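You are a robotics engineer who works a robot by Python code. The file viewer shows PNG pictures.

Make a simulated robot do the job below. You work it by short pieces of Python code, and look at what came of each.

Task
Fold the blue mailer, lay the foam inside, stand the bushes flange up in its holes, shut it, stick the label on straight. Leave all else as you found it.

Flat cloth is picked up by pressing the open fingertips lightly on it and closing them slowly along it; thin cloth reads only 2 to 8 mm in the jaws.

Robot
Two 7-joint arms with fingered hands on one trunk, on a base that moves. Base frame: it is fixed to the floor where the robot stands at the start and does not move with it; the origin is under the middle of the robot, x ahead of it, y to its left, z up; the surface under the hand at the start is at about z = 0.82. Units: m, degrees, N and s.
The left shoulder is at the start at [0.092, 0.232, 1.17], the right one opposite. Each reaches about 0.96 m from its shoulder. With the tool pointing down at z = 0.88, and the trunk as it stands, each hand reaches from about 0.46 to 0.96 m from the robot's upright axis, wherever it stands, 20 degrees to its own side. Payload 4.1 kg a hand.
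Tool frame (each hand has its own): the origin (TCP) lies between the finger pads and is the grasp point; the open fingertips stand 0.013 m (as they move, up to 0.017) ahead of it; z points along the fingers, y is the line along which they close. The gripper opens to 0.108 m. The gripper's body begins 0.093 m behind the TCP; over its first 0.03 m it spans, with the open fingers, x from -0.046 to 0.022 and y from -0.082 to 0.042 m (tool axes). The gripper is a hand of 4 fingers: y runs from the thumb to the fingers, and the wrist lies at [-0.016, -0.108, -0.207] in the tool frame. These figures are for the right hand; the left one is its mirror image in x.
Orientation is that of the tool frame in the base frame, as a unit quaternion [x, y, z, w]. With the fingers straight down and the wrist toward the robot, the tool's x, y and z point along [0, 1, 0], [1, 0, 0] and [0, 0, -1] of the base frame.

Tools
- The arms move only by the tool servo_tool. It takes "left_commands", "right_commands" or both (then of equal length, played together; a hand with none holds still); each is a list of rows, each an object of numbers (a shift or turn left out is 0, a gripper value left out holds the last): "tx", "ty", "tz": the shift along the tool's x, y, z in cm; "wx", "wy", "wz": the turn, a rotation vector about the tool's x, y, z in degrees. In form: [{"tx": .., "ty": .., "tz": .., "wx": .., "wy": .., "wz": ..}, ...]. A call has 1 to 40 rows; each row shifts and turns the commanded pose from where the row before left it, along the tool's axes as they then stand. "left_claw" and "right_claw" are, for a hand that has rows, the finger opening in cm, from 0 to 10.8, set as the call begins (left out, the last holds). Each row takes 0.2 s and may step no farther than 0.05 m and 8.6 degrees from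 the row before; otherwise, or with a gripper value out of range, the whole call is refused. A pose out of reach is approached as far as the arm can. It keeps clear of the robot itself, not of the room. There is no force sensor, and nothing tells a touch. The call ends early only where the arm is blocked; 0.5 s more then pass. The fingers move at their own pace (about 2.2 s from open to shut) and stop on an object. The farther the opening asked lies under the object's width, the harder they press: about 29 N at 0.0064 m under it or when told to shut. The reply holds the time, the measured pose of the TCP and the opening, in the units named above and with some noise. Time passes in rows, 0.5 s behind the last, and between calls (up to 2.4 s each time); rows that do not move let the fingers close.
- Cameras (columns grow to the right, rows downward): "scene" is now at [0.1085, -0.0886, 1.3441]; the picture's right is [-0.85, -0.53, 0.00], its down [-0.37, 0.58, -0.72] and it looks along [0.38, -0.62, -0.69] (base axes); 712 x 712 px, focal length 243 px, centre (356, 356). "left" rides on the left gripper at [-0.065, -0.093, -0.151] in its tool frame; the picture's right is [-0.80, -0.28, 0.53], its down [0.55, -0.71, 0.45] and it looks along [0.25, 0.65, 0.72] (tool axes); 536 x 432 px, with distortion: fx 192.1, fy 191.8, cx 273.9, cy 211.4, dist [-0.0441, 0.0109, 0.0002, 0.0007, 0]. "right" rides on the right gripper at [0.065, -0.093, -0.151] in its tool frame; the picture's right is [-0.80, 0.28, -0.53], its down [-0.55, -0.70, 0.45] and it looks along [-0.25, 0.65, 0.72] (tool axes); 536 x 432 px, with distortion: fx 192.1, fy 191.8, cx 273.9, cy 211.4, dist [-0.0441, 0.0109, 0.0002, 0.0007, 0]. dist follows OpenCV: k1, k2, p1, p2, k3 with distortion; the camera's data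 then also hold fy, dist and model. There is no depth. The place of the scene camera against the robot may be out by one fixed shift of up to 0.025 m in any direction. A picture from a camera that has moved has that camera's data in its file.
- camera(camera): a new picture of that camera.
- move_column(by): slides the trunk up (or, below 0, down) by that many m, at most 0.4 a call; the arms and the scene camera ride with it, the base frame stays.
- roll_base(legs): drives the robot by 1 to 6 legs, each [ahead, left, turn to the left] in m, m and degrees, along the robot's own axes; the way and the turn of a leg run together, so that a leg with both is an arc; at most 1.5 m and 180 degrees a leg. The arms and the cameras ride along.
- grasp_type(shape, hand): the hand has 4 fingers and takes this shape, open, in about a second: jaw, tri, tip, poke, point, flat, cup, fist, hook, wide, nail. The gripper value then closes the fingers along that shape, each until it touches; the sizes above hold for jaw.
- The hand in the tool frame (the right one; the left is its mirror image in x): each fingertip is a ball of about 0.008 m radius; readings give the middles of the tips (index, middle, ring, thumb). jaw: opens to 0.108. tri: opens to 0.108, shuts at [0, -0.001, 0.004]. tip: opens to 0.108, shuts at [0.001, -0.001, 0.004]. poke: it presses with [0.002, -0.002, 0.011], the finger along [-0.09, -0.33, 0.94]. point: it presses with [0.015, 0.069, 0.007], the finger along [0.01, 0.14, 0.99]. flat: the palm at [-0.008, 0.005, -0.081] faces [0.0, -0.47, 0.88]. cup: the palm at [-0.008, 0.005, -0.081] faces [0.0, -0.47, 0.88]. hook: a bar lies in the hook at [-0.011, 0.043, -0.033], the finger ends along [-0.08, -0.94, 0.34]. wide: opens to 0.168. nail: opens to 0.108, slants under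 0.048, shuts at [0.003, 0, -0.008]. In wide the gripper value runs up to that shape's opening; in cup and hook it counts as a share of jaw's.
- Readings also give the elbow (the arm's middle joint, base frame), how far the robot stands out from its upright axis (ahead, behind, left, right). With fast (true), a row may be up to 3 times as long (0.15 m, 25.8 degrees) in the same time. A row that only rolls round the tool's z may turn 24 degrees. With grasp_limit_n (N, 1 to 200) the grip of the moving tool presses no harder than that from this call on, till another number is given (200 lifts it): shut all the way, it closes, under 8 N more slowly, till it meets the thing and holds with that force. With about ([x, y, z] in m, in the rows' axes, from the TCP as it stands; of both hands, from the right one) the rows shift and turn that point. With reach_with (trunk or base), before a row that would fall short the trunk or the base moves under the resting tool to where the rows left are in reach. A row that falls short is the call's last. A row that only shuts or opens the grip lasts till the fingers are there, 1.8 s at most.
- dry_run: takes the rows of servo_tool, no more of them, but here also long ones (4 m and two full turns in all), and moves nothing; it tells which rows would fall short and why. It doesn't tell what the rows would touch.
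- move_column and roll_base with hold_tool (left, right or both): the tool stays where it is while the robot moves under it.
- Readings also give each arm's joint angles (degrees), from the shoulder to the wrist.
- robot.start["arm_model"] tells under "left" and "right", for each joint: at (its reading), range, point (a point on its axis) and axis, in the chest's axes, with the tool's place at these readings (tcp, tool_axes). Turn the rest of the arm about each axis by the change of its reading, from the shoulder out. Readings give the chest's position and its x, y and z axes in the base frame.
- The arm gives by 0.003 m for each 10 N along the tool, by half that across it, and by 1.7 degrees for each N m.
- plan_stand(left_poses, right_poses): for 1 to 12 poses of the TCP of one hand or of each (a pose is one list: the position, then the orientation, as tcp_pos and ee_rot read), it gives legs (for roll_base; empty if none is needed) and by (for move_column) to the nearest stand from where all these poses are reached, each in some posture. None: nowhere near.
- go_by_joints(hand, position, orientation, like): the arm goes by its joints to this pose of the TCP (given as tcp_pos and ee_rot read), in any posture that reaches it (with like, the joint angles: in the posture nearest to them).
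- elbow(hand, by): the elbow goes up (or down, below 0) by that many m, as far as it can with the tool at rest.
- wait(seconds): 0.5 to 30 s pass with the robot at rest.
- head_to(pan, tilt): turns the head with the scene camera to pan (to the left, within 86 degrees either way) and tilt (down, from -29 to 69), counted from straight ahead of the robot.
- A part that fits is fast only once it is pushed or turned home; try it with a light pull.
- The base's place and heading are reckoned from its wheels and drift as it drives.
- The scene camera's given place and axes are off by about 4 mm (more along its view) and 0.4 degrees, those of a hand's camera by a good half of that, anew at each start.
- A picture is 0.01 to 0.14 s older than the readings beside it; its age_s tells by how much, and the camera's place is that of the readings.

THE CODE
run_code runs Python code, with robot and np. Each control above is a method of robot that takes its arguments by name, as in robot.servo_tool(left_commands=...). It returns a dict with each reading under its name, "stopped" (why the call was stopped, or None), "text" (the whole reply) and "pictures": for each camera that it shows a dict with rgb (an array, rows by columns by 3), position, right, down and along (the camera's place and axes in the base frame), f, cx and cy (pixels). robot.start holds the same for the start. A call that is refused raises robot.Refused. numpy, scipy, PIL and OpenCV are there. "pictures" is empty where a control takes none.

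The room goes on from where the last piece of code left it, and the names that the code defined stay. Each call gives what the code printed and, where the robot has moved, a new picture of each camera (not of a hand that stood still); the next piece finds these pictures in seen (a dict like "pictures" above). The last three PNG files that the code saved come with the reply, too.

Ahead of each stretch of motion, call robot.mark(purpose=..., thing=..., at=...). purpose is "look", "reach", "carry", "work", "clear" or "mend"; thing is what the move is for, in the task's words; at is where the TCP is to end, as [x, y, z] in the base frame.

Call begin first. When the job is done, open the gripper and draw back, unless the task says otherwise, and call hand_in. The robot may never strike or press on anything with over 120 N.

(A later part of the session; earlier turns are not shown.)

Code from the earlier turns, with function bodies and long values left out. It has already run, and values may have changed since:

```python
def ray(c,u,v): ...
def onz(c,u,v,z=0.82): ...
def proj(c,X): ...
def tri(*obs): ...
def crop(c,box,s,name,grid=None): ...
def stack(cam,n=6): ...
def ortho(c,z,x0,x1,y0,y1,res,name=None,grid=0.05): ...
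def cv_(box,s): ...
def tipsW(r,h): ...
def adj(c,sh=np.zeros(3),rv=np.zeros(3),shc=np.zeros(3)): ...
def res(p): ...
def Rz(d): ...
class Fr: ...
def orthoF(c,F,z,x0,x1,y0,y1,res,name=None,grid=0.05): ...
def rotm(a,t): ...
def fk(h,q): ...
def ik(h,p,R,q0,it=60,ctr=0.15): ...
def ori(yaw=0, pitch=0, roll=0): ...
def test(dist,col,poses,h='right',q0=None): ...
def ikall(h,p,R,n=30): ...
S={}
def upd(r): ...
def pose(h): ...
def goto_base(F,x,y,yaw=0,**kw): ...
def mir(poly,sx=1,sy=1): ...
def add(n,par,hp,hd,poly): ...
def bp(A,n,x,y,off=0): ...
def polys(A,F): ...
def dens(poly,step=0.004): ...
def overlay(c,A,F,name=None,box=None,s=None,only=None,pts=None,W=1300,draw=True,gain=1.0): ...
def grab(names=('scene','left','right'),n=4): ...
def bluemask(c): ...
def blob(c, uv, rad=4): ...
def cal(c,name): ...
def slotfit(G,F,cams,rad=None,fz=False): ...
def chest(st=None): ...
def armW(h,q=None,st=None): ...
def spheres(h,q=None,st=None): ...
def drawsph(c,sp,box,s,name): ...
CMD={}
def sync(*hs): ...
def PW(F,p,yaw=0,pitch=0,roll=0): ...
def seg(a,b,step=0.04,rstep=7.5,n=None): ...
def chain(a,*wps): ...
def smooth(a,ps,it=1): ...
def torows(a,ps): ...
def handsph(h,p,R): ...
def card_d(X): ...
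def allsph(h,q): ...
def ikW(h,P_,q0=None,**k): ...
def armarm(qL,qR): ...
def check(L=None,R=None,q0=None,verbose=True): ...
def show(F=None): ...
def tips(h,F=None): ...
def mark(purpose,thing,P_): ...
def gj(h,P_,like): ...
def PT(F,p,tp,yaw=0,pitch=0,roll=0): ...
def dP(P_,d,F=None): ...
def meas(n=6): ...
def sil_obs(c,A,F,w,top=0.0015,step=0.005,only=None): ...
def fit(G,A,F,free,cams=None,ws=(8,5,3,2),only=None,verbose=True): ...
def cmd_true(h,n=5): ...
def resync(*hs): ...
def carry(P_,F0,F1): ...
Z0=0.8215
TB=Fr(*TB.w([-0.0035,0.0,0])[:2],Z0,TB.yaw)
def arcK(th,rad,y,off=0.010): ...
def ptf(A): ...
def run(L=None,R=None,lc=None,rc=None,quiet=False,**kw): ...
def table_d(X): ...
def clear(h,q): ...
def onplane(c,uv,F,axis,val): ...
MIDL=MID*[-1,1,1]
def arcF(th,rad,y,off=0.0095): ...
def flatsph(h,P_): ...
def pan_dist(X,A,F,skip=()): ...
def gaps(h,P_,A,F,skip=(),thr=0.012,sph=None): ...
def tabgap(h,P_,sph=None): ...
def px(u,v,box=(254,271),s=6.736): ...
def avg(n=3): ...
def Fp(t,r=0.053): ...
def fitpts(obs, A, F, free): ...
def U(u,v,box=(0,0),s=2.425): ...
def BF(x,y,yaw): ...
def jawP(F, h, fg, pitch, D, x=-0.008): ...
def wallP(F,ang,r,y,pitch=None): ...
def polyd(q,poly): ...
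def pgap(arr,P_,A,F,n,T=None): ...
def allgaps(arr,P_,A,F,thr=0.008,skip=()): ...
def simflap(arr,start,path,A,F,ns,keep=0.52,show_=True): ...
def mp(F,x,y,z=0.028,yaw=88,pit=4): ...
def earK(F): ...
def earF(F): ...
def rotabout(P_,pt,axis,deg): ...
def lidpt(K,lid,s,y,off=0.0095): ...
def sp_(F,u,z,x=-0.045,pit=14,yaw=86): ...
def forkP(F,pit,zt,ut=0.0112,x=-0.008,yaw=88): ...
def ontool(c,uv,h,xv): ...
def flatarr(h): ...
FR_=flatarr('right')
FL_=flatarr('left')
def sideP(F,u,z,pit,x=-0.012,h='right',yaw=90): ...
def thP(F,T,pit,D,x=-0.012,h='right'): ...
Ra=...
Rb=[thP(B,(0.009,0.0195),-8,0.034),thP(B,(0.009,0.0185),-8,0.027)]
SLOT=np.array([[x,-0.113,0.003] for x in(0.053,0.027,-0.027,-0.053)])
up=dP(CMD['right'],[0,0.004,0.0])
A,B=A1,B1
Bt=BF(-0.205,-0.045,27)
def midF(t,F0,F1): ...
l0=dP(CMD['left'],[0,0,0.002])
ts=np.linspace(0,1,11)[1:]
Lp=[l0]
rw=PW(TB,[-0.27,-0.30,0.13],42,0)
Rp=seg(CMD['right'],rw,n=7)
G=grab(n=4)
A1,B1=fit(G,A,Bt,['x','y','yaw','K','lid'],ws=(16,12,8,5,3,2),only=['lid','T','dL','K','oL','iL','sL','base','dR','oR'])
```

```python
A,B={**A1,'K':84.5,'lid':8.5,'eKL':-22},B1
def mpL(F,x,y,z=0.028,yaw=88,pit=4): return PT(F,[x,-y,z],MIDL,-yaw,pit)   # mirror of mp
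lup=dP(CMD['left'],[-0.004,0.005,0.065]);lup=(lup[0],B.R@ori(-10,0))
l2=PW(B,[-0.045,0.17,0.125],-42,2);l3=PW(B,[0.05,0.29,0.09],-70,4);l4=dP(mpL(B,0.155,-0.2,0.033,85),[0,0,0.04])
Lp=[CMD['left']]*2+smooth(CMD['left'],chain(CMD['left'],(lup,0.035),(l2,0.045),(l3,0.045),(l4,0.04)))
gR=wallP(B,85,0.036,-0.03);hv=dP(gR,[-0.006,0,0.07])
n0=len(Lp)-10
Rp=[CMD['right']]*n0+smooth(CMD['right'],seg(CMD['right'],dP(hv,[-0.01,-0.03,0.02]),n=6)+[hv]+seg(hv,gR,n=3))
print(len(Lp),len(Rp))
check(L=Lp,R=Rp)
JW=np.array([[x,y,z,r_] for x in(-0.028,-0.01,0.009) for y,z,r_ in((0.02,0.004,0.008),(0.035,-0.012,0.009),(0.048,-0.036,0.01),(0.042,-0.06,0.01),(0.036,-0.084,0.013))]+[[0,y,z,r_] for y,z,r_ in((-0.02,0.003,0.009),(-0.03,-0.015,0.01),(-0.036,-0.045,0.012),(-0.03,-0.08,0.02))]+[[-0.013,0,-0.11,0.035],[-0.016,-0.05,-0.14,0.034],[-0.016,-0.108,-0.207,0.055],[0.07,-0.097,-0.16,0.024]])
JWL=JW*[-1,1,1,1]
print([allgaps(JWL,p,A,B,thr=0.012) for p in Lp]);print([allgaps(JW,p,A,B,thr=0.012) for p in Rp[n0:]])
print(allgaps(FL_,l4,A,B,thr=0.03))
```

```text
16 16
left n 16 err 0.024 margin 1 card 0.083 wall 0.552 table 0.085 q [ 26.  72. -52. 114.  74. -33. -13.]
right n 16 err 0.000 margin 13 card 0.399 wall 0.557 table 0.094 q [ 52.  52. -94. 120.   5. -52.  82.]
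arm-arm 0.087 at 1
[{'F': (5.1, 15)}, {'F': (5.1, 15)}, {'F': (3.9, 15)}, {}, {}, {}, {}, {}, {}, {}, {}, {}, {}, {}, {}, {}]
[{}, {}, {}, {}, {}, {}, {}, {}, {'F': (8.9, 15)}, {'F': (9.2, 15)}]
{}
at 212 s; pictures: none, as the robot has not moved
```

```python
la=(dP(CMD['left'],[-0.001,0.003,0.022])[0],B.R@ori(-5,5));lb=(dP(CMD['left'],[-0.002,0.012,0.048])[0],B.R@ori(-12,5));lup=(dP(CMD['left'],[-0.002,0.035,0.072])[0],B.R@ori(-20,5))
l2=PW(B,[-0.04,0.17,0.12],-48,4);l3=PW(B,[0.05,0.28,0.09],-72,4)
Lp=[CMD['left']]*2+[la,lb]+smooth(lb,[lup]+chain(lup,(l2,0.045),(l3,0.045),(l4,0.04)))
n0=len(Lp)-10
Rp=[CMD['right']]*n0+smooth(CMD['right'],seg(CMD['right'],dP(hv,[-0.01,-0.03,0.02]),n=6)+[hv]+seg(hv,gR,n=3))
q_=None
for p in Lp:
    q_,e,mg,_=ikW('left',p,q_,it=14,ctr=0.05);print(q_.round(),round(e,3),allgaps(JWL,p,A,B,thr=0.01))
check(L=Lp,R=Rp)
print(robot.dry_run(left_commands=torows(CMD['left'],Lp),right_commands=torows(CMD['right'],Rp))['text'][:400])
```

```text
[  31.    3.  -63.   99.   -6. -113.   97.] 0.0 {'F': (5.1, 15)}
[  30.    3.  -62.   99.   -6. -113.   96.] 0.0 {'F': (5.1, 15)}
[  31.    5.  -67.  102.  -12. -114.   93.] 0.0 {'F': (3.7, 15)}
[  32.    7.  -66.  109.  -12. -114.   86.] 0.0 {'F': (7.5, 15)}
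[  30.   12.  -65.  118.  -10. -112.   79.] 0.0 {}
[  29.   18.  -64.  125.   -8. -109.   73.] 0.0 {}
[  27.   24.  -62.  131.   -4. -103.   68.] 0.0 {}
[ 25.  32. -60. 136.   1. -97.  64.] 0.0 {}
[ 23.  40. -58. 139.   7. -89.  59.] 0.0 {}
[ 21.  48. -55. 140.  12. -78.  54.] 0.0 {}
[ 19.  56. -52. 138.  19. -66.  48.] 0.0 {}
[ 18.  63. -51. 136.  26. -54.  40.] 0.0 {}
[ 20.  70. -51. 132.  35. -43.  31.] 0.0 {}
[ 23.  73. -55. 127.  44. -35.  21.] 0.0 {}
[ 29.  75. -60. 121.  56. -29.   9.] 0.0 {}
[ 36.  75. -67. 114.  73. -24.  -9.] 0.0 {}
left n 16 err 0.000 margin 1 card 0.083 wall 0.552 table 0.085 q [ 36.  75. -67. 114.  73. -24.  -9.]
right n 16 err 0.000 margin 13 card 0.399 wall 0.557 table 0.094 q [ 52.  52. -94. 120.   5. -52.  82.]
arm-arm 0.087 at 1
every row is in reach
left fingertips at the last pose, as now bent (base frame): [[0.263, -0.265, 0.861], [0.28, -0.259, 0.861], [0.298, -0.252, 0.865], [0.266, -0.25, 0.861]]
right fingertips at the last pose, as now bent (base frame): [[0.175, -0.628, 0.86], [0.179, -0.646, 0.86], [0.185, -0.662, 0.864], [0.139, -0.648, 0.858]]
at 212 s; pictures: scene
```

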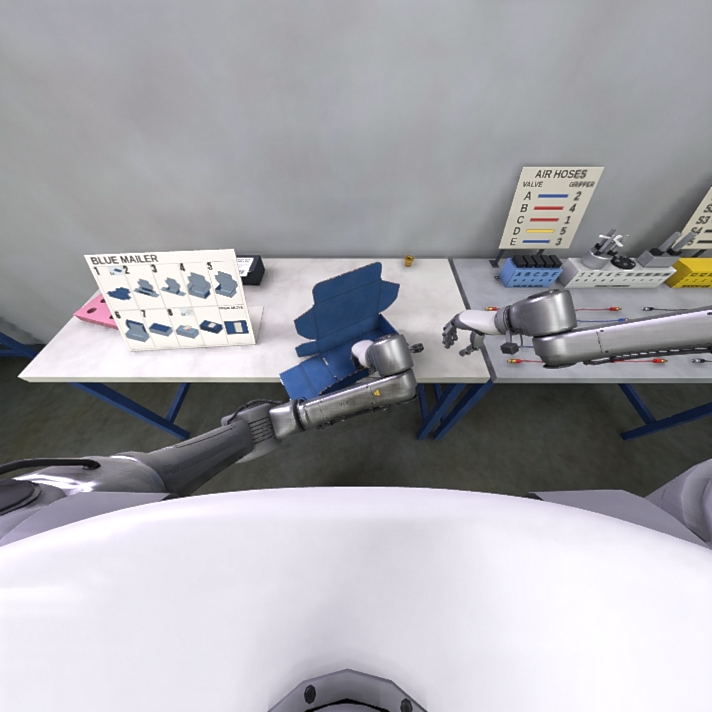

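```python
mark('reach','blue mailer front wall',gR)
r=run(L=Lp,R=Rp,lc=2.4)
G=grab(n=3)
A1,B1=fit(G,A,B,['x','y','yaw','K','lid','eKL','dL'],ws=(8,5,3,2),only=['lid','T','dL','K','oL','iL','sL','base','dR','oR','eKL'])
print(tips('right',B1))
overlay(G['right'],A1,B1,'/tmp/a.png',box=(0,0,536,432),gain=1.2,pts=tipsW(S,'right'))
```

```text
Traceback (most recent call last):
  File "code114", line 2, in <module>
    r=run(L=Lp,R=Rp,lc=2.4)
  File "code52", line 15, in run
    r=upd(robot.servo_tool(**a,**kw))
          ~~~~~~~~~~~~~~~~^^^^^^^^^^
Refused: row 3 steps farther than a row can; nothing moved
at 212 s; pictures: scene
```

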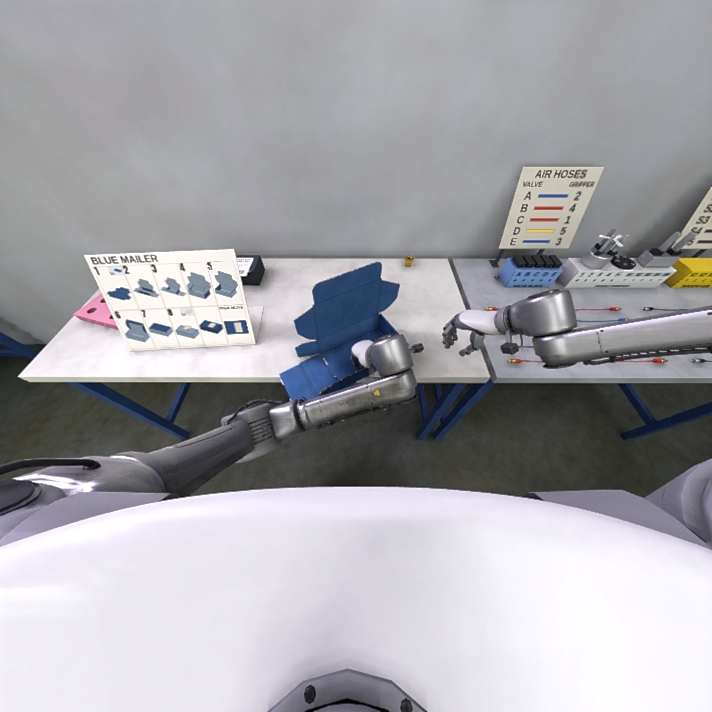

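```python
def fix(a,ps):
    o=[]
    for p in ps: o+=seg(a,p,0.049,8.4);a=p
    return o
la=(la[0],B.R@ori(-3,1));lb=(lb[0],B.R@ori(-10,4));lup=(lup[0],B.R@ori(-18,5))
Lp=[CMD['left']]*2+[la,lb]+smooth(lb,[lup]+chain(lup,(l2,0.045),(l3,0.045),(l4,0.04)))
Lp=fix(CMD['left'],Lp);n0=len(Lp)-10
Rp=fix(CMD['right'],[CMD['right']]*n0+smooth(CMD['right'],seg(CMD['right'],dP(hv,[-0.01,-0.03,0.02]),n=6)+[hv]+seg(hv,gR,n=3)))
check(L=Lp,R=Rp)
mark('reach','blue mailer front wall',gR)
r=run(L=Lp,R=Rp,lc=2.4)
G=grab(n=3)
A1,B1=fit(G,A,B,['x','y','yaw','K','lid','eKL','dL'],ws=(8,5,3,2),only=['lid','T','dL','K','oL','iL','sL','base','dR','oR','eKL'])
print(tips('right',B1))
overlay(G['right'],A1,B1,'/tmp/a.png',box=(0,0,536,432),gain=1.2,pts=tipsW(S,'right'))
```

```text
left n 17 err 0.009 margin 1 card 0.083 wall 0.552 table 0.085 q [ 32.  74. -61. 114.  74. -28. -11.]
right n 17 err 0.000 margin 13 card 0.399 wall 0.557 table 0.094 q [ 52.  52. -93. 120.   5. -52.  81.]
arm-arm 0.087 at 1
left jaw gap 0.0255 tcp [0.1324 0.3089 0.0432] err mm [-0.9 -1.7 -0.9] rot [-0.3 -0.2 -0.3] q [46, 77, -82, 114, 68, -17, -1] card 0.082
right jaw gap 0.0247 tcp [-0.0796 -0.0292  0.0413] err mm [0.1 0.8 0.9] rot [-0.2  0.2 -0. ] q [63, 52, -107, 119, 0, -48, 96] card 0.398
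{'scene': (278, 0.47), 'left': (188, 0.39), 'right': (126, 0.54)} pose [-0.2042 -0.0416  0.    ] 30.88 z 0.8215 {'K': 85.2, 'lid': 7.9, 'dR': 23.5, 'eKR': 90.0, 'eKL': -18.2, 'T': 0.0, 'dL': 1.1, 'F': 84.4, 'eFL': -1.0, 'eFR': 90.0, 'oR': 89.0, 'rollR': 180.0}
[[-0.0622 -0.02    0.0388]
 [-0.064  -0.0395  0.0395]
 [-0.0629 -0.0563  0.0433]
 [-0.1037 -0.0302  0.0361]]
at 217 s; pictures: scene, right, left, a.png
```

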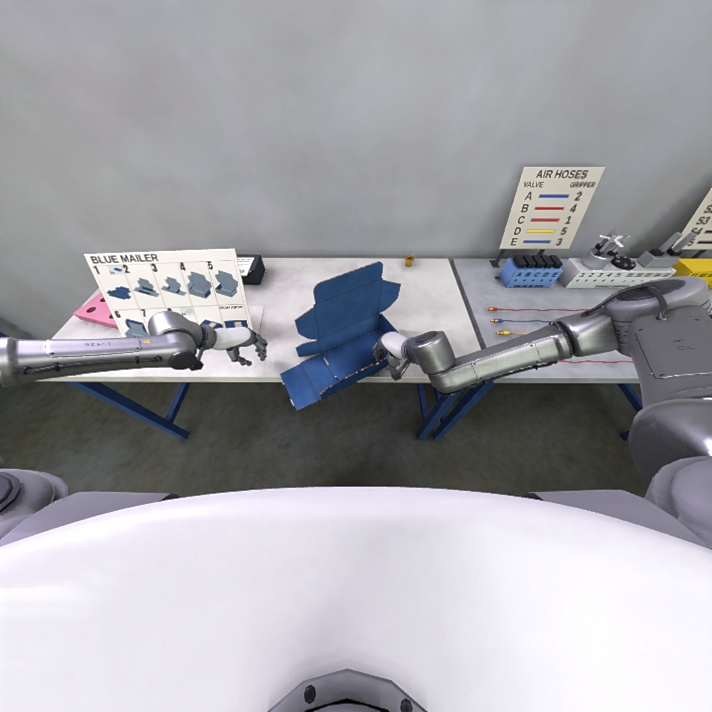

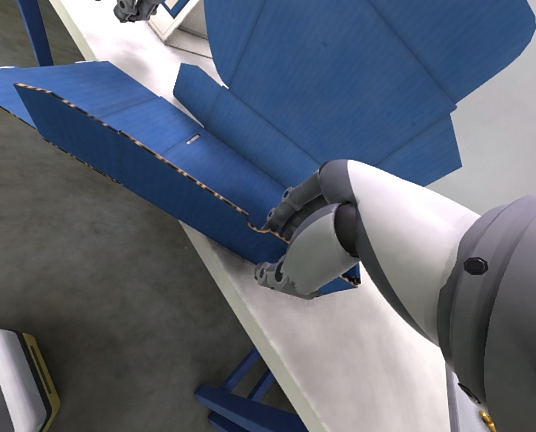

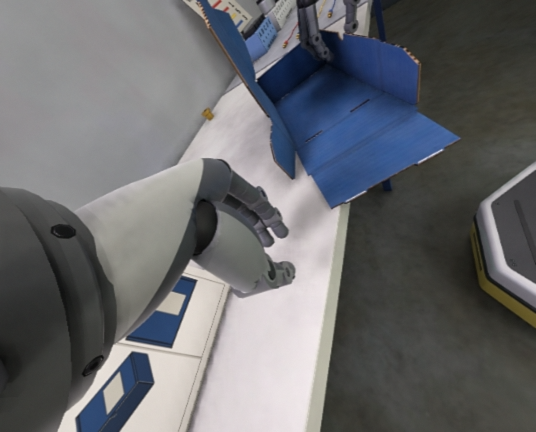

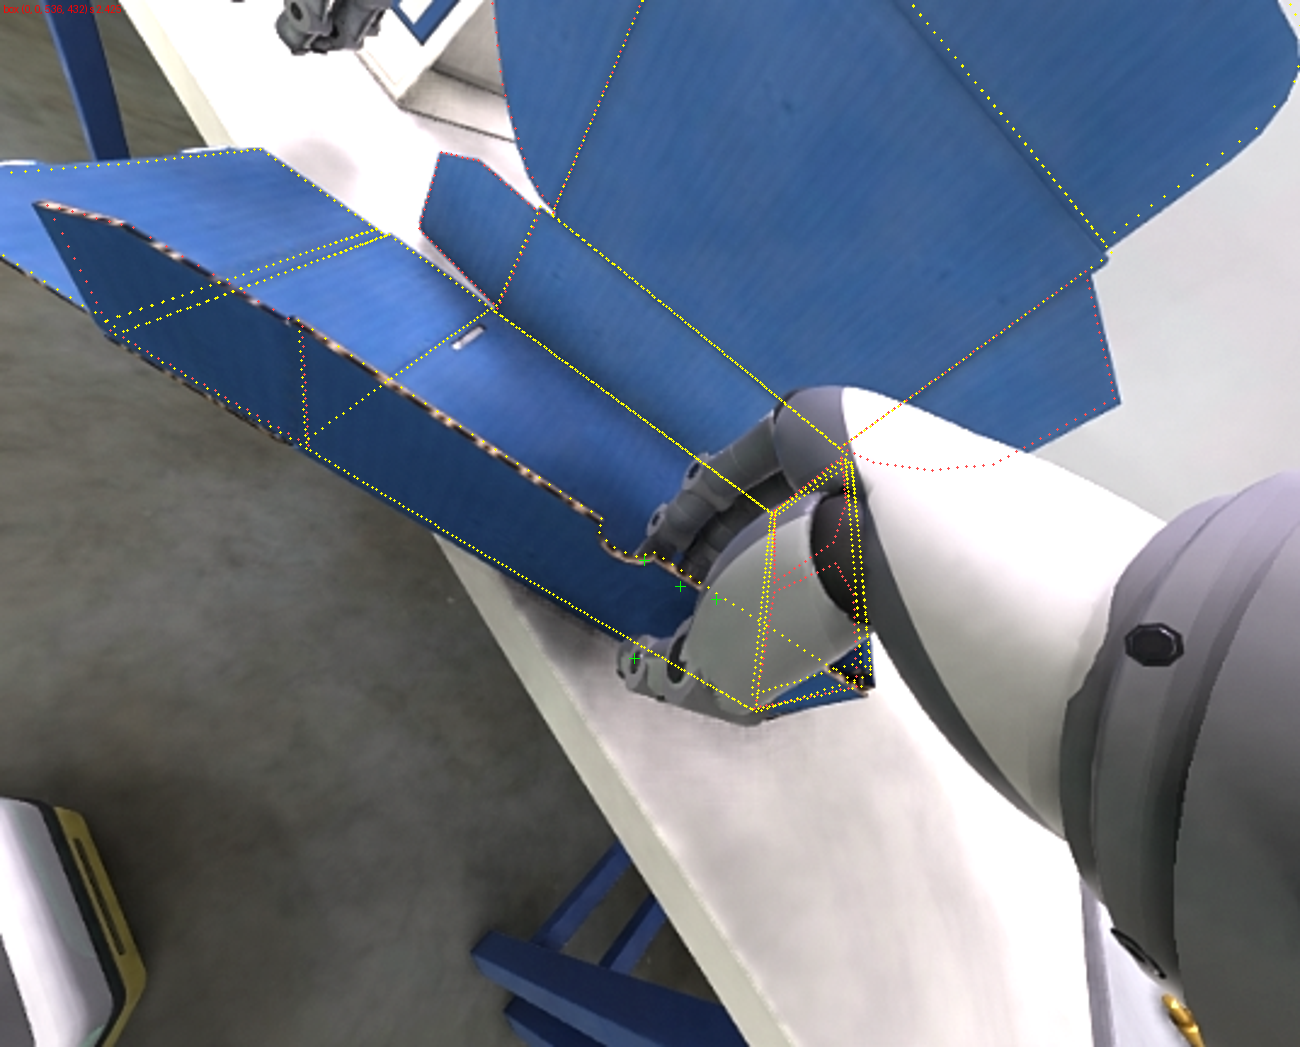

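```python
A,B=A1,B1
CARDPIC=grab(('left',),8)['left']
crop(CARDPIC,(60,255,240,432),6,'/tmp/card.png')
g=wallP(B,84.5,0.036,-0.03)
mark('work','blue mailer front wall',g)
r=run(R=[g,g,g,g,dP(g,[0,0,-0.0035])],rc=0.0,quiet=True)
r=upd(robot.grasp_type(shape='flat',hand='left'));resync('left');show()
G=grab(n=3)
A,B=fit(G,A,B,['x','y','yaw','K','lid','eKL','dL','F'],ws=(5,3,2),only=['lid','T','dL','K','oL','iL','sL','base','dR','oR','eKL','eFL'])
print(tips('right'),tips('left'))
def earKL(F): return [mpL(F,0.151,-0.192,0.045,85),mpL(F,0.147,-0.162,0.028,85),mpL(F,0.113,-0.163,yaw=85),mpL(F,0.078,-0.158,yaw=86),mpL(F,0.048,-0.144),mpL(F,0.024,-0.122),mpL(F,0.012,-0.092),mpL(F,0.012,-0.068),mpL(F,0.019,-0.046)]
def earFL(F): return [mpL(F,0.004,-0.088),mpL(F,-0.004,-0.133),mpL(F,-0.022,-0.176,yaw=90),mpL(F,-0.058,-0.205,yaw=92),mpL(F,-0.10,-0.207,yaw=94),mpL(F,-0.124,-0.188,yaw=95),mpL(F,-0.118,-0.163,yaw=95),mpL(F,-0.08,-0.162,yaw=95),mpL(F,-0.044,-0.158,yaw=94),mpL(F,-0.011,-0.151,yaw=92),mpL(F,-0.006,-0.122,yaw=91),mpL(F,-0.006,-0.092,yaw=91),mpL(F,-0.008,-0.068,yaw=92),mpL(F,-0.019,-0.045,yaw=92)]
Lp=earKL(B)+earFL(B)
ex=[mpL(B,-0.008,-0.085,yaw=91),mpL(B,-0.004,-0.13,yaw=90),mpL(B,-0.006,-0.178,0.03,yaw=89),mpL(B,-0.02,-0.225,0.034,88,7),mpL(B,-0.036,-0.27,0.03,87,10),mpL(B,-0.045,-0.294,0.012,86,13),mpL(B,-0.045,-0.285,-0.012,86,14)]
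A_=simflap(FL_,CMD['left'],Lp+ex,A,B,['eKL','eFL'],keep=0.5)
check(L=Lp+ex)
```

```text
left flat gap 0.1038 tcp [0.1311 0.3078 0.0431] err mm [-0.4 -0.8  0.5] rot [0. 0. 0.] q [46, 77, -82, 114, 68, -17, -1] card 0.082
right jaw gap 0.0 tcp [-0.0787 -0.0309  0.0378] err mm [ 1.3 -0.9  1. ] rot [-0.3  0.2  0.2] q [62, 52, -107, 118, -1, -48, 96] card 0.396
{'scene': (291, 0.46), 'left': (203, 0.52), 'right': (147, 0.52)} pose [-0.203  -0.0427  0.    ] 29.27 z 0.8215 {'K': 85.3, 'lid': 7.7, 'dR': 23.5, 'eKR': 90.0, 'eKL': -17.6, 'T': 0.0, 'dL': 1.4, 'F': 83.5, 'eFL': -1.0, 'eFR': 90.0, 'oR': 89.0, 'rollR': 180.0}
[[-0.0741 -0.0223  0.0346]
 [-0.0739 -0.0406  0.034 ]
 [-0.0749 -0.0592  0.0377]
 [-0.0867 -0.031   0.0337]] [[0.12   0.2133 0.0739]
 [0.1463 0.2037 0.0703]
 [0.168  0.2213 0.0677]
 [0.1139 0.2643 0.0722]]
0 [0.151 0.192 0.045] {'eKL': (-17,), 'eFL': (-1,)} {}
1 [0.147 0.162 0.028] {'eKL': (-17,), 'eFL': (-1,)} {}
2 [0.113 0.163 0.028] {'eKL': (2, (5, np.float64(0.073), np.float64(0.045))), 'eFL': (-1,)} {}
3 [0.078 0.158 0.028] {'eKL': (37, (0, np.float64(0.056), np.float64(0.029))), 'eFL': (-1,)} {}
4 [0.048 0.144 0.028] {'eKL': (65, (0, np.float64(0.066), np.float64(0.026))), 'eFL': (-1,)} {}
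5 [0.024 0.122 0.028] {'eKL': (94, (21, np.float64(0.054), np.float64(0.022))), 'eFL': (-1,)} {}
6 [0.012 0.092 0.028] {'eKL': (121, (42, np.float64(0.045), np.float64(0.027))), 'eFL': (-1,)} {}
7 [0.012 0.068 0.028] {'eKL': (141, (42, np.float64(0.058), np.float64(0.027))), 'eFL': (-1,)} {}
8 [0.019 0.046 0.028] {'eKL': (156, (42, np.float64(0.071), np.float64(0.028))), 'eFL': (-1,)} {}
9 [0.004 0.088 0.028] {'eKL': (120, (42, np.float64(0.054), np.float64(0.026))), 'eFL': (-1,)} {}
10 [-0.004  0.133  0.028] {'eKL': (78, (21, np.float64(0.084), np.float64(0.02))), 'eFL': (-1,)} {}
11 [-0.022  0.176  0.028] {'eKL': (78,), 'eFL': (-1,)} {}
12 [-0.058  0.205  0.028] {'eKL': (78,), 'eFL': (-1,)} {}
13 [-0.1    0.207  0.028] {'eKL': (78,), 'eFL': (-1,)} {}
14 [-0.124  0.188  0.028] {'eKL': (78,), 'eFL': (-1,)} {}
15 [-0.118  0.163  0.028] {'eKL': (78,), 'eFL': (-1, (48, np.float64(0.076), np.float64(0.048)))} {}
16 [-0.08   0.162  0.028] {'eKL': (78,), 'eFL': (33, (42, np.float64(0.056), np.float64(0.028)))} {}
17 [-0.044  0.158  0.028] {'eKL': (78,), 'eFL': (57, (42, np.float64(0.076), np.float64(0.024)))} {}
18 [-0.011  0.151  0.028] {'eKL': (78,), 'eFL': (69, (21, np.float64(0.076), np.float64(0.019)))} {}
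19 [-0.006  0.122  0.028] {'eKL': (86, (42, np.float64(0.062), np.float64(0.026))), 'eFL': (92, (21, np.float64(0.072), np.float64(0.018)))} {}
20 [-0.006  0.092  0.028] {'eKL': (113, (42, np.float64(0.063), np.float64(0.026))), 'eFL': (116, (0, np.float64(0.05), np.float64(0.026)))} {}
21 [-0.008  0.068  0.028] {'eKL': (130, (42, np.float64(0.074), np.float64(0.026))), 'eFL': (137, (0, np.float64(0.059), np.float64(0.026)))} {}
22 [-0.019  0.045  0.028] {'eKL': (114, (51, np.float64(0.082), np.float64(0.049))), 'eFL': (156, (0, np.float64(0.07), np.float64(0.027)))} {}
23 [-0.008  0.085  0.028] {'eKL': (118, (42, np.float64(0.067), np.float64(0.026))), 'eFL': (124, (0, np.float64(0.05), np.float64(0.026)))} {}
24 [-0.004  0.13   0.028] {'eKL': (78, (42, np.float64(0.063), np.float64(0.026))), 'eFL': (86, (21, np.float64(0.075), np.float64(0.018)))} {}
25 [-0.006  0.178  0.03 ] {'eKL': (78,), 'eFL': (78,)} {}
26 [-0.02   0.225  0.034] {'eKL': (78,), 'eFL': (78,)} {}
27 [-0.036  0.27   0.03 ] {'eKL': (78,), 'eFL': (78,)} {}
28 [-0.045  0.294  0.012] {'eKL': (78,), 'eFL': (78,)} {}
29 [-0.045  0.285 -0.012] {'eKL': (78,), 'eFL': (78,)} {}
left n 30 err 0.000 margin 8 card 0.063 wall 0.529 table 0.050 q [ -4.  72. -59. 118.  18.  -2.  14.]
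arm-arm 0.099 at 22
at 220 s; pictures: scene, right, left, card.png
```

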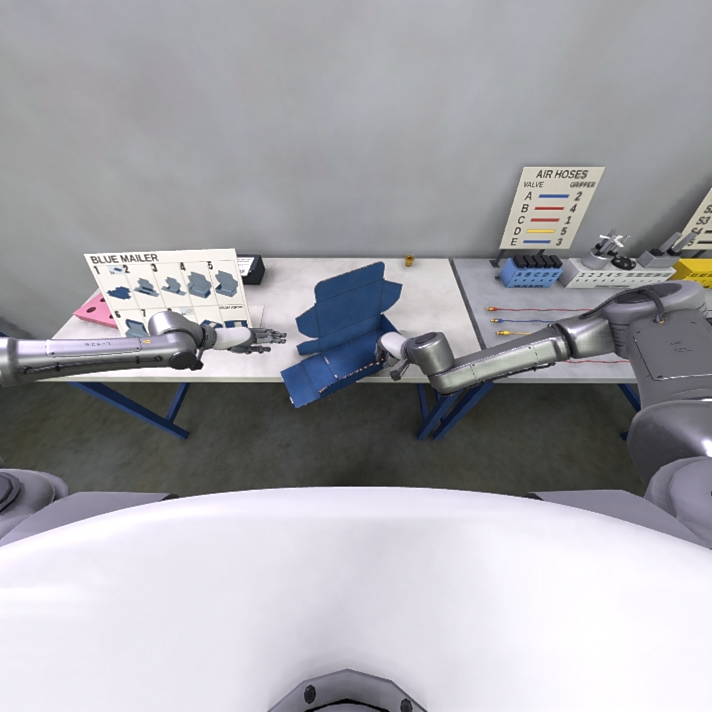

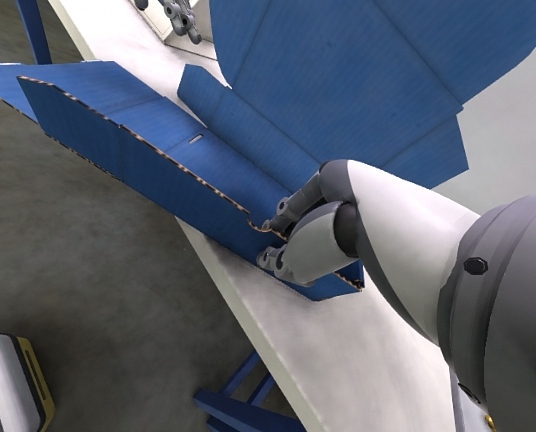

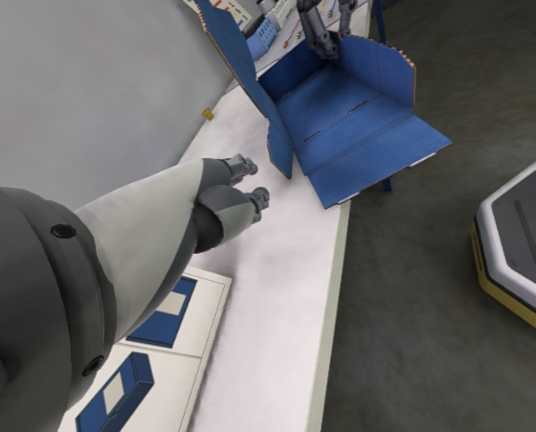

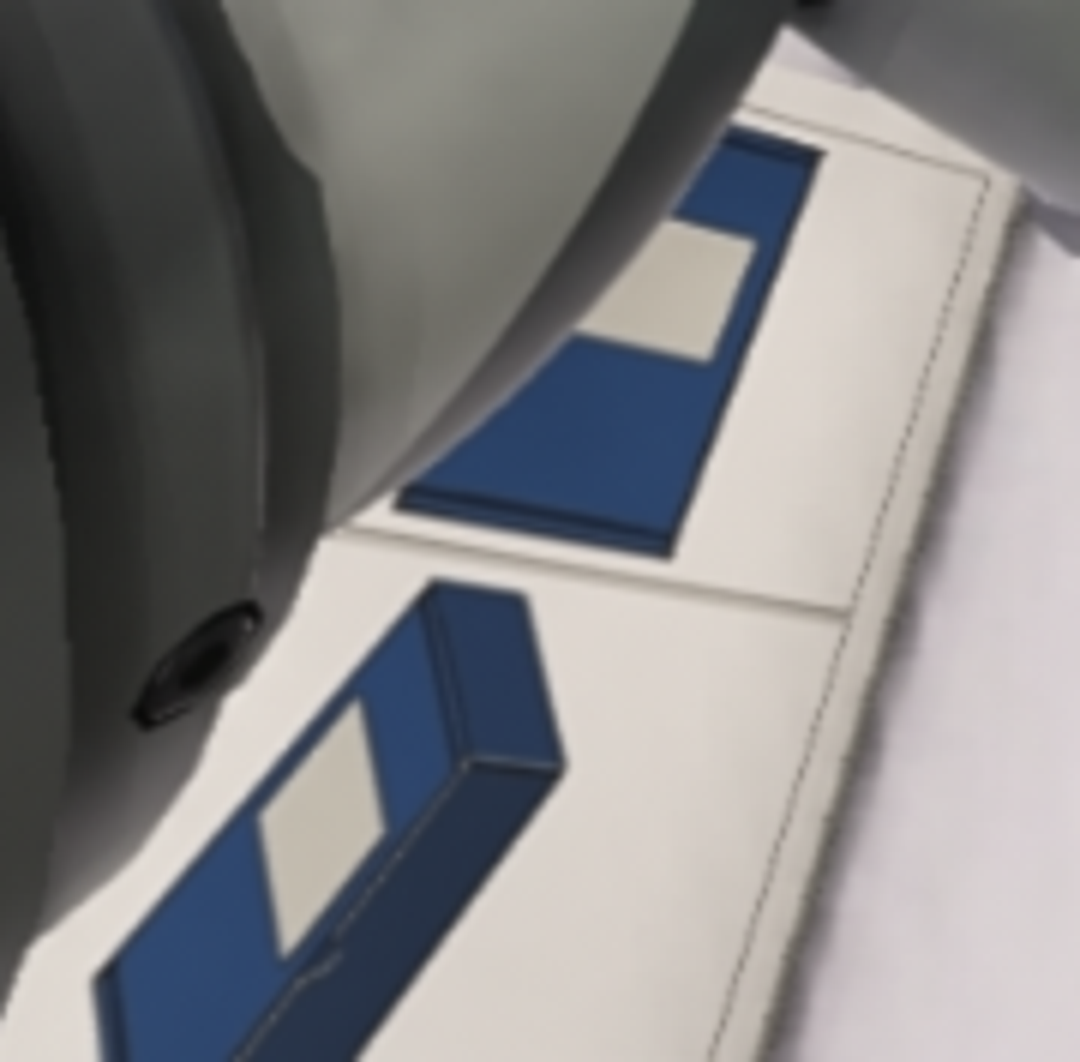

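```python
CARDPIC=grab(('left',),10)['left']
crop(CARDPIC,(110,255,240,365),9,'/tmp/card.png')
Lp=earKL(B)+earFL(B)[:6]+[mpL(B,-0.122,-0.163,yaw=95)]
mark('work','blue mailer ear',Lp[8])
r=run(L=fix(CMD['left'],Lp),R=[dP(CMD['right'],[0,0,-0.0025])])
G=grab(n=3)
A1,B1=fit(G,{**A,'eKL':78},B,['x','y','yaw','K','lid'],ws=(5,3,2),only=['lid','T','dL','K','oL','iL','sL','base','dR','oR'])
overlay(G['right'],A1,B1,'/tmp/a.png',box=(0,0,340,260),gain=1.2,pts=tipsW(S,'left'))
```

```text
left flat gap 0.0001 tcp [-0.1249  0.2758 -0.0026] err mm [-0.7  0.2 -1.7] rot [0.2 0.  0.1] q [15, 64, -72, 134, 19, -36, 19] card 0.304
right jaw gap 0.0 tcp [-0.0785 -0.0308  0.0373] err mm [ 1.2 -0.1  3. ] rot [-0.4  0.2 -0.2] q [63, 52, -108, 117, -2, -47, 97] card 0.397
{'scene': (261, 0.5), 'left': (118, 0.54), 'right': (96, 0.48)} pose [-0.2025 -0.0449  0.    ] 27.46 z 0.8215 {'K': 82.8, 'lid': 10.6, 'dR': 23.5, 'eKR': 90.0, 'eKL': 78.0, 'T': 0.0, 'dL': 1.4, 'F': 83.5, 'eFL': -1.0, 'eFR': 90.0, 'oR': 89.0, 'rollR': 180.0}
at 224 s; pictures: scene, left, card.png, a.png
```

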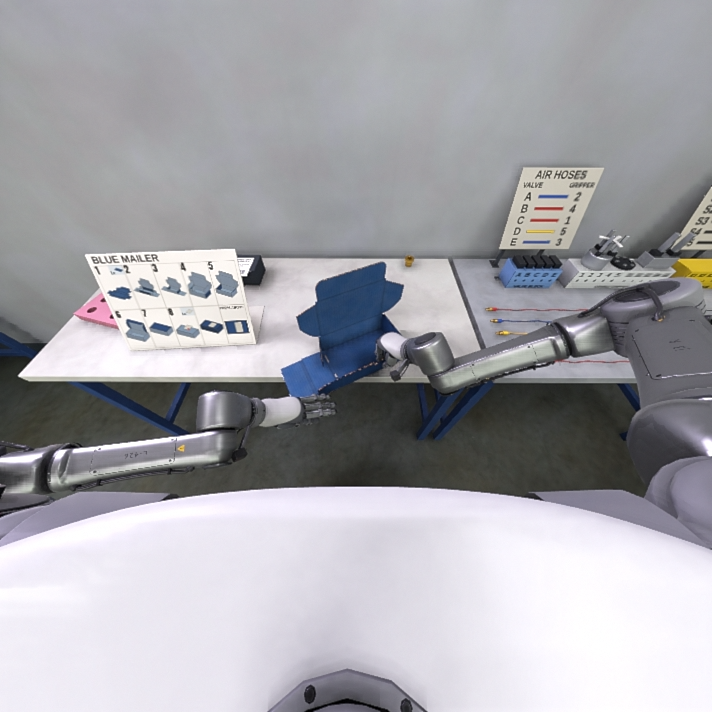

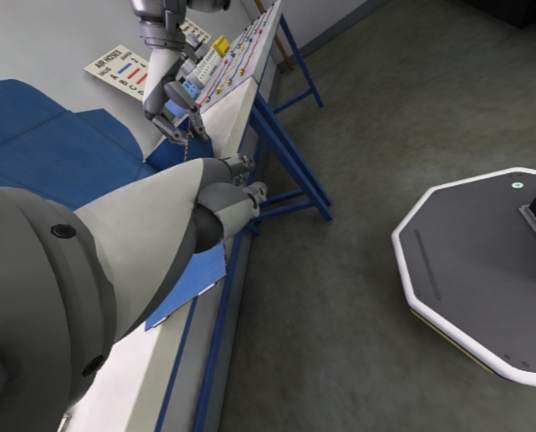

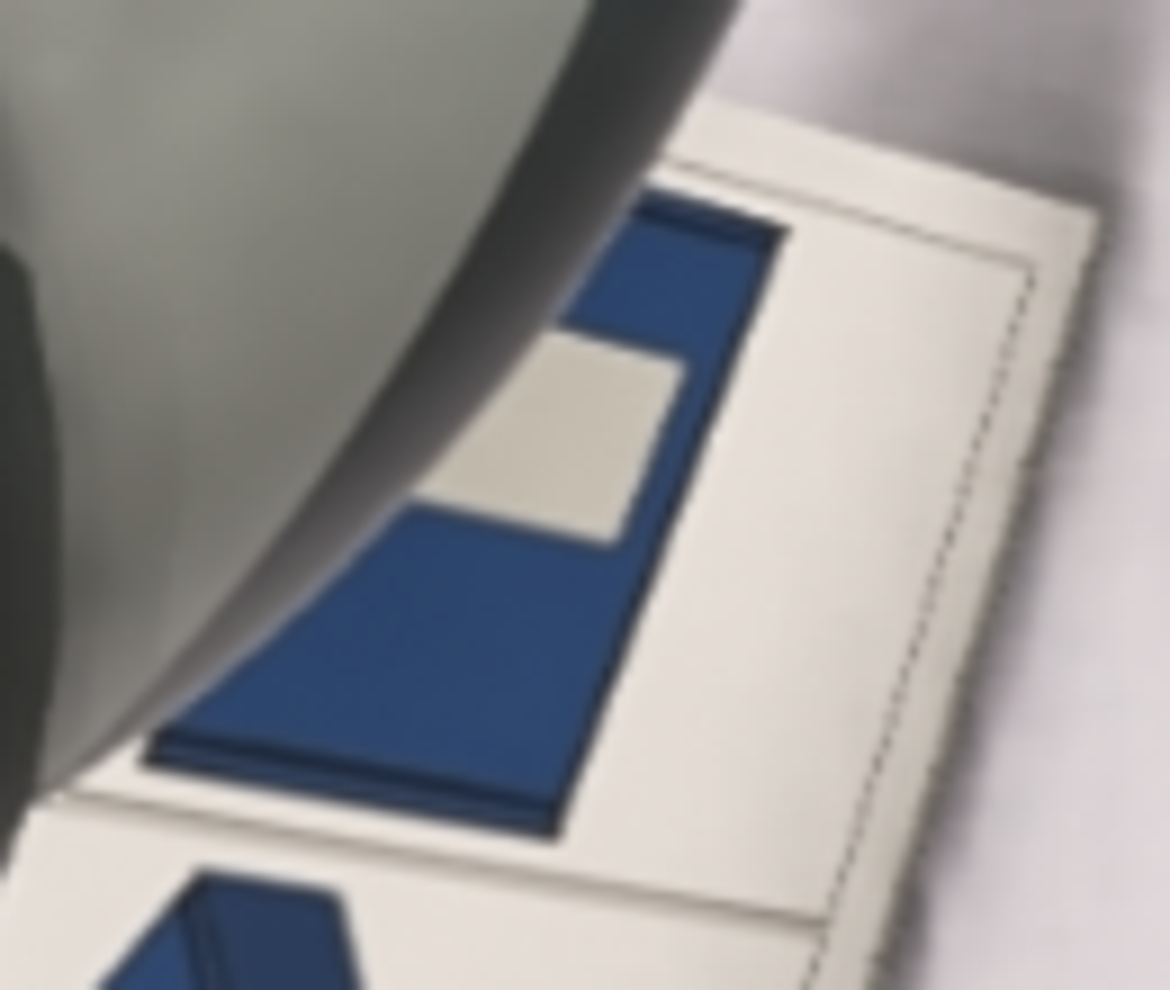

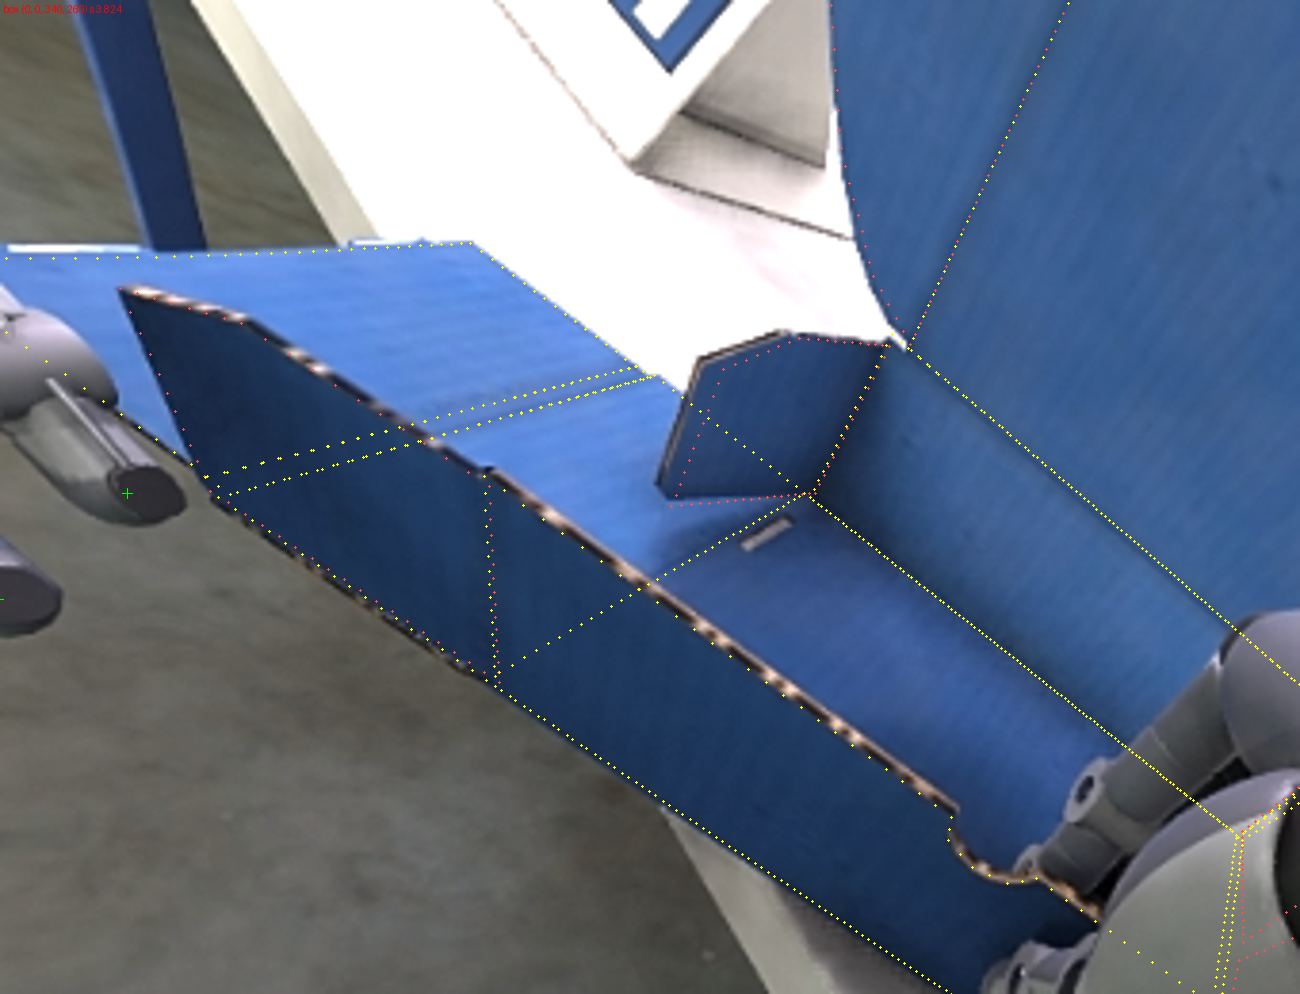

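```python
A,B={**A1,'K':85,'lid':8,'eKL':74},B1
ex=[mpL(B,-0.008,-0.085,yaw=91),mpL(B,-0.004,-0.13,yaw=90),mpL(B,-0.006,-0.178,0.03,yaw=89),mpL(B,-0.02,-0.225,0.034,88,7),mpL(B,-0.036,-0.27,0.03,87,10),mpL(B,-0.045,-0.294,0.012,86,13),mpL(B,-0.045,-0.285,-0.012,86,14)]
Lp=earFL(B)[7:]
Lp[2]=mpL(B,-0.010,-0.155,yaw=92)
A_=simflap(FL_,CMD['left'],Lp+ex[:3],A,B,['eKL','eFL'],keep=0.5)
assert A_['eKL']>70 and A_['eFL']>70
check(L=Lp+ex)
mark('work','blue mailer ear',Lp[-1])
r=run(L=fix(CMD['left'],Lp),quiet=True)
mark('reach','blue mailer side wall',ex[-1])
r=run(L=fix(CMD['left'],ex))
G=grab(n=3)
A1,B1=fit(G,{**A,'eKL':75,'eFL':76},B,['x','y','yaw','K','lid'],ws=(5,3,2),only=['lid','T','dL','K','oL','iL','sL','base','dR','oR'])
overlay(G['right'],A1,B1,'/tmp/a.png',box=(0,0,340,260),gain=1.2,pts=tipsW(S,'left'))
```

```text
0 [-0.08   0.162  0.028] {'eKL': (74,), 'eFL': (33, (42, np.float64(0.056), np.float64(0.028)))} {}
1 [-0.044  0.158  0.028] {'eKL': (74,), 'eFL': (57, (42, np.float64(0.076), np.float64(0.024)))} {}
2 [-0.01   0.155  0.028] {'eKL': (74,), 'eFL': (65, (21, np.float64(0.079), np.float64(0.019)))} {}
3 [-0.006  0.122  0.028] {'eKL': (86, (42, np.float64(0.062), np.float64(0.025))), 'eFL': (92, (21, np.float64(0.072), np.float64(0.018)))} {}
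4 [-0.006  0.092  0.028] {'eKL': (114, (42, np.float64(0.063), np.float64(0.025))), 'eFL': (116, (0, np.float64(0.05), np.float64(0.026)))} {}
5 [-0.008  0.068  0.028] {'eKL': (130, (42, np.float64(0.075), np.float64(0.025))), 'eFL': (137, (0, np.float64(0.059), np.float64(0.026)))} {}
6 [-0.019  0.045  0.028] {'eKL': (114, (51, np.float64(0.082), np.float64(0.048))), 'eFL': (156, (0, np.float64(0.07), np.float64(0.027)))} {}
7 [-0.008  0.085  0.028] {'eKL': (119, (42, np.float64(0.067), np.float64(0.025))), 'eFL': (124, (0, np.float64(0.05), np.float64(0.026)))} {}
8 [-0.004  0.13   0.028] {'eKL': (79, (42, np.float64(0.063), np.float64(0.026))), 'eFL': (86, (21, np.float64(0.075), np.float64(0.018)))} {}
9 [-0.006  0.178  0.03 ] {'eKL': (75,), 'eFL': (78,)} {}
left n 14 err 0.000 margin 14 card 0.196 wall 0.606 table 0.051 q [  1.  73. -64. 117.  24.  -0.  10.]
arm-arm 0.095 at 6
left flat gap 0.0001 tcp [-0.0629  0.3908 -0.0615] err mm [ 1.4  1.6 -1.6] rot [-0.  -0.2  0.3] q [2, 73, -65, 116, 26, 1, 8] card 0.234
right jaw gap 0.0 tcp [-0.0783 -0.0308  0.0371] err mm [-0.2  0.2  2.8] rot [-0.3  0.2 -0. ] q [63, 52, -108, 117, -2, -47, 97] card 0.395
{'scene': (274, 0.3), 'left': (232, 0.64), 'right': (58, 0.91)} pose [-0.1961 -0.0527  0.    ] 20.68 z 0.8215 {'K': 79.9, 'lid': 13.7, 'dR': 23.5, 'eKR': 90.0, 'eKL': 75.0, 'T': 0.0, 'dL': 1.4, 'F': 83.5, 'eFL': 76.0, 'eFR': 90.0, 'oR': 89.0, 'rollR': 180.0}
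at 229 s; pictures: scene, left, a.png
```

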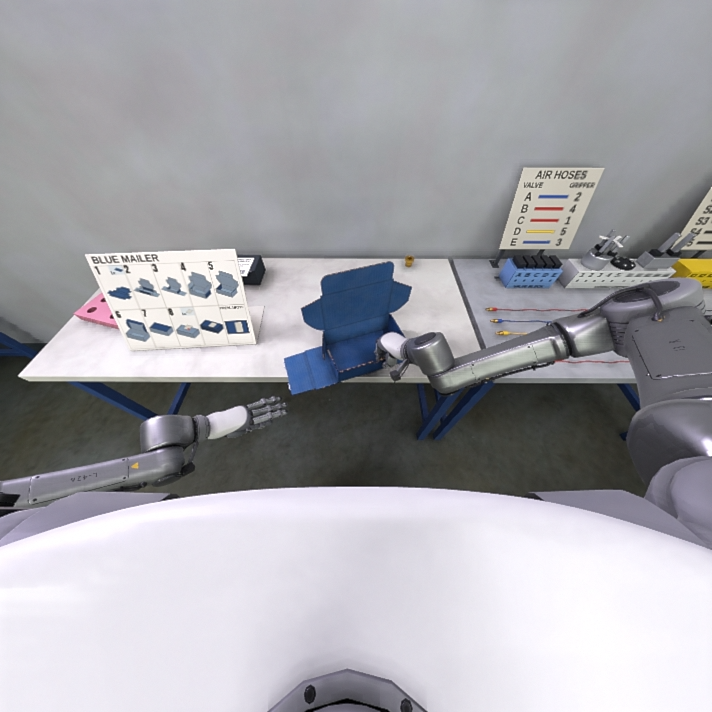

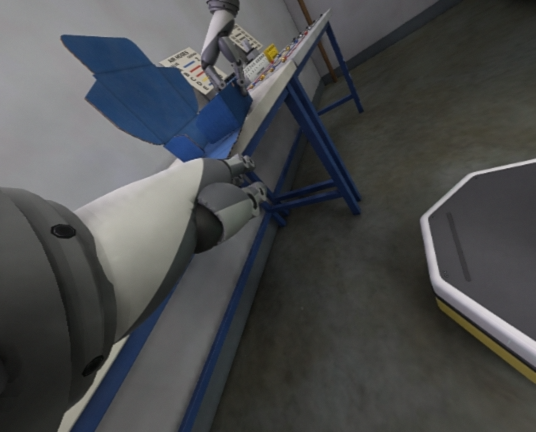

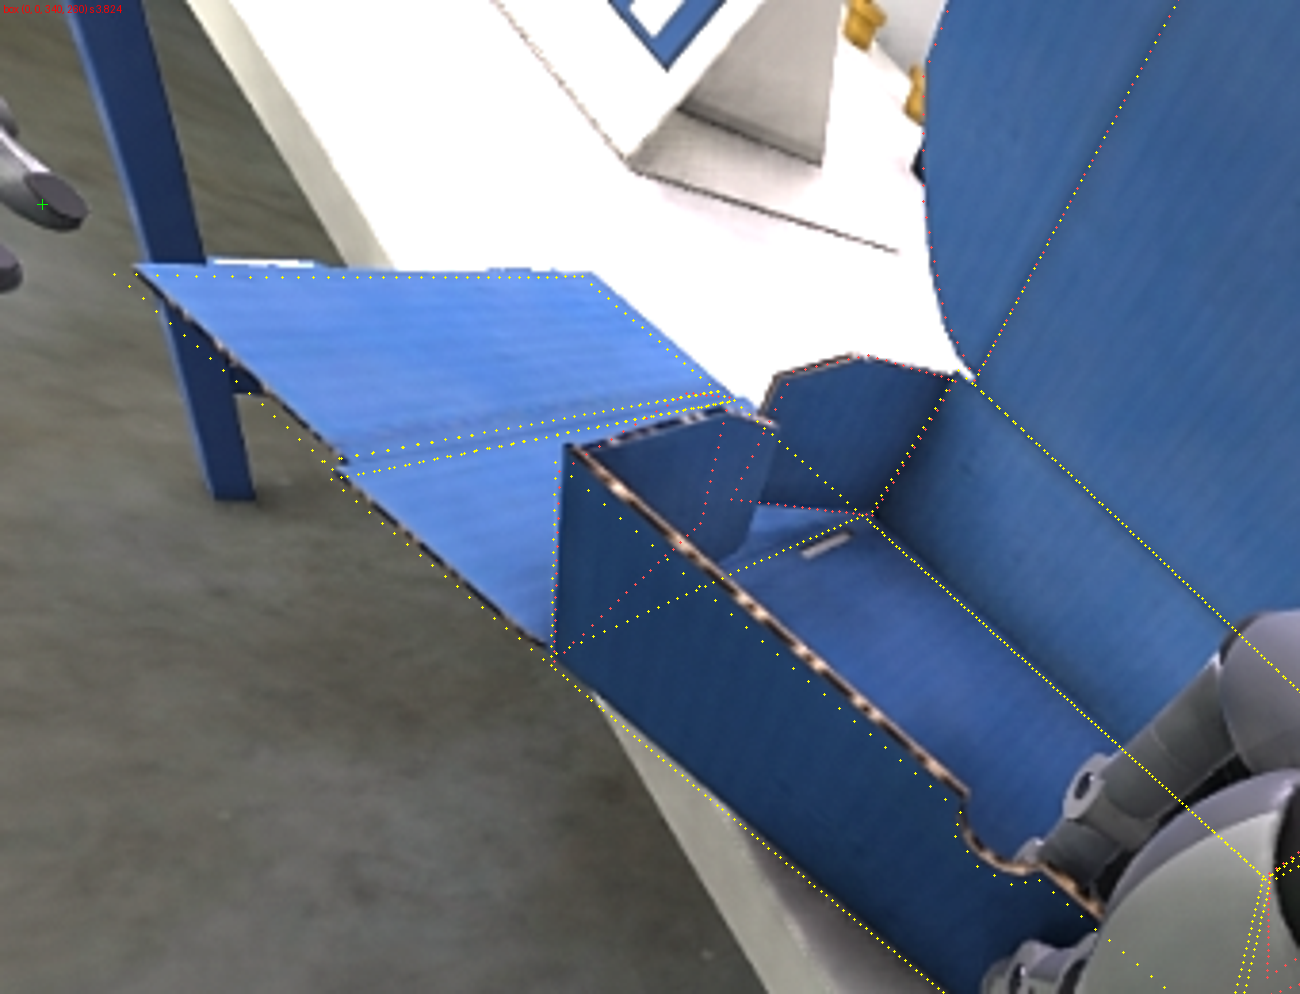

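```python
A,B=fit(G,{**A1,'K':85,'lid':8,'eFL':83,'F':85},B1,['x','y','yaw'],ws=(5,3,2))
def spL(F,u,z,x=-0.045,pit=14,yaw=86): return mpL(F,x,-0.1197-u,z,yaw,pit)
Lp=[spL(B,0.146,-0.0135,-0.056),spL(B,0.120,-0.013,-0.05),spL(B,0.119,0.008,-0.05),spL(B,0.112,0.032,-0.048),spL(B,0.100,0.055,-0.045,12),spL(B,0.083,0.075,-0.04,10),spL(B,0.063,0.09,-0.034,8),spL(B,0.041,0.099,-0.028,6),spL(B,0.02,0.106,-0.022,5)]
print(B.l(CMD['left'][0]+CMD['left'][1]@MIDL))
for p in Lp: print(tabgap('left',p),end=' ')
check(L=Lp)
mark('work','blue mailer side wall',Lp[-1])
r=run(L=fix(CMD['left'],Lp))
G=grab(n=4)
A1,B1=fit(G,{**A,'oL':81,'rollL':13,'eKL':85,'eFL':85},B,['x','y','yaw','lid'],ws=(8,5,3,2),only=['lid','T','dL','K','base','dR','oR','oL','F'])
overlay(G['right'],A1,B1,'/tmp/a.png',box=(0,0,340,260),gain=1.2,pts=tipsW(S,'left'))
```

```text
{'scene': (344, 0.42), 'left': (378, 0.73), 'right': (194, 0.48)} pose [-0.1936 -0.0512  0.    ] 20.11 z 0.8215 {'K': 85.0, 'lid': 8.0, 'dR': 23.5, 'eKR': 90.0, 'eKL': 75.0, 'T': 0.0, 'dL': 1.4, 'F': 85.0, 'eFL': 83.0, 'eFR': 90.0, 'oR': 89.0, 'rollR': 180.0}
[-0.0873  0.2859 -0.012 ]
(np.float64(23.3), 12) (np.float64(8.7), 12) (np.float64(11.5), 12) (np.float64(28.7), 12) (np.float64(50.2), 12) (np.float64(67.9), 6) (np.float64(82.0), 6) (np.float64(91.0), 6) (np.float64(98.0), 6) left n 9 err 0.000 margin 16 card 0.182 wall 0.626 table 0.041 q [ 52.  73. -91. 128.  40. -21.  22.]
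arm-arm 0.184 at 8
left flat gap 0.0001 tcp [-0.0414  0.2498  0.0756] err mm [ 0.3 -0.3  0.4] rot [0.1 0.3 0.4] q [54, 73, -94, 128, 37, -20, 25] card 0.219
right jaw gap 0.0 tcp [-0.0781 -0.0321  0.0362] err mm [ 1.6 -0.3  1.9] rot [-0.3  0.2  0.4] q [63, 52, -108, 118, -2, -48, 98] card 0.397
{'scene': (227, 0.48), 'left': (176, 0.59), 'right': (94, 0.33)} pose [-0.1919 -0.0531  0.    ] 20.34 z 0.8215 {'K': 85.0, 'lid': 7.5, 'dR': 23.5, 'eKR': 90.0, 'eKL': 85.0, 'T': 0.0, 'dL': 1.4, 'F': 85.0, 'eFL': 85.0, 'eFR': 90.0, 'oR': 89.0, 'rollR': 180.0, 'oL': 81.0, 'rollL': 13.0}
at 231 s; pictures: scene, left, a.png
```

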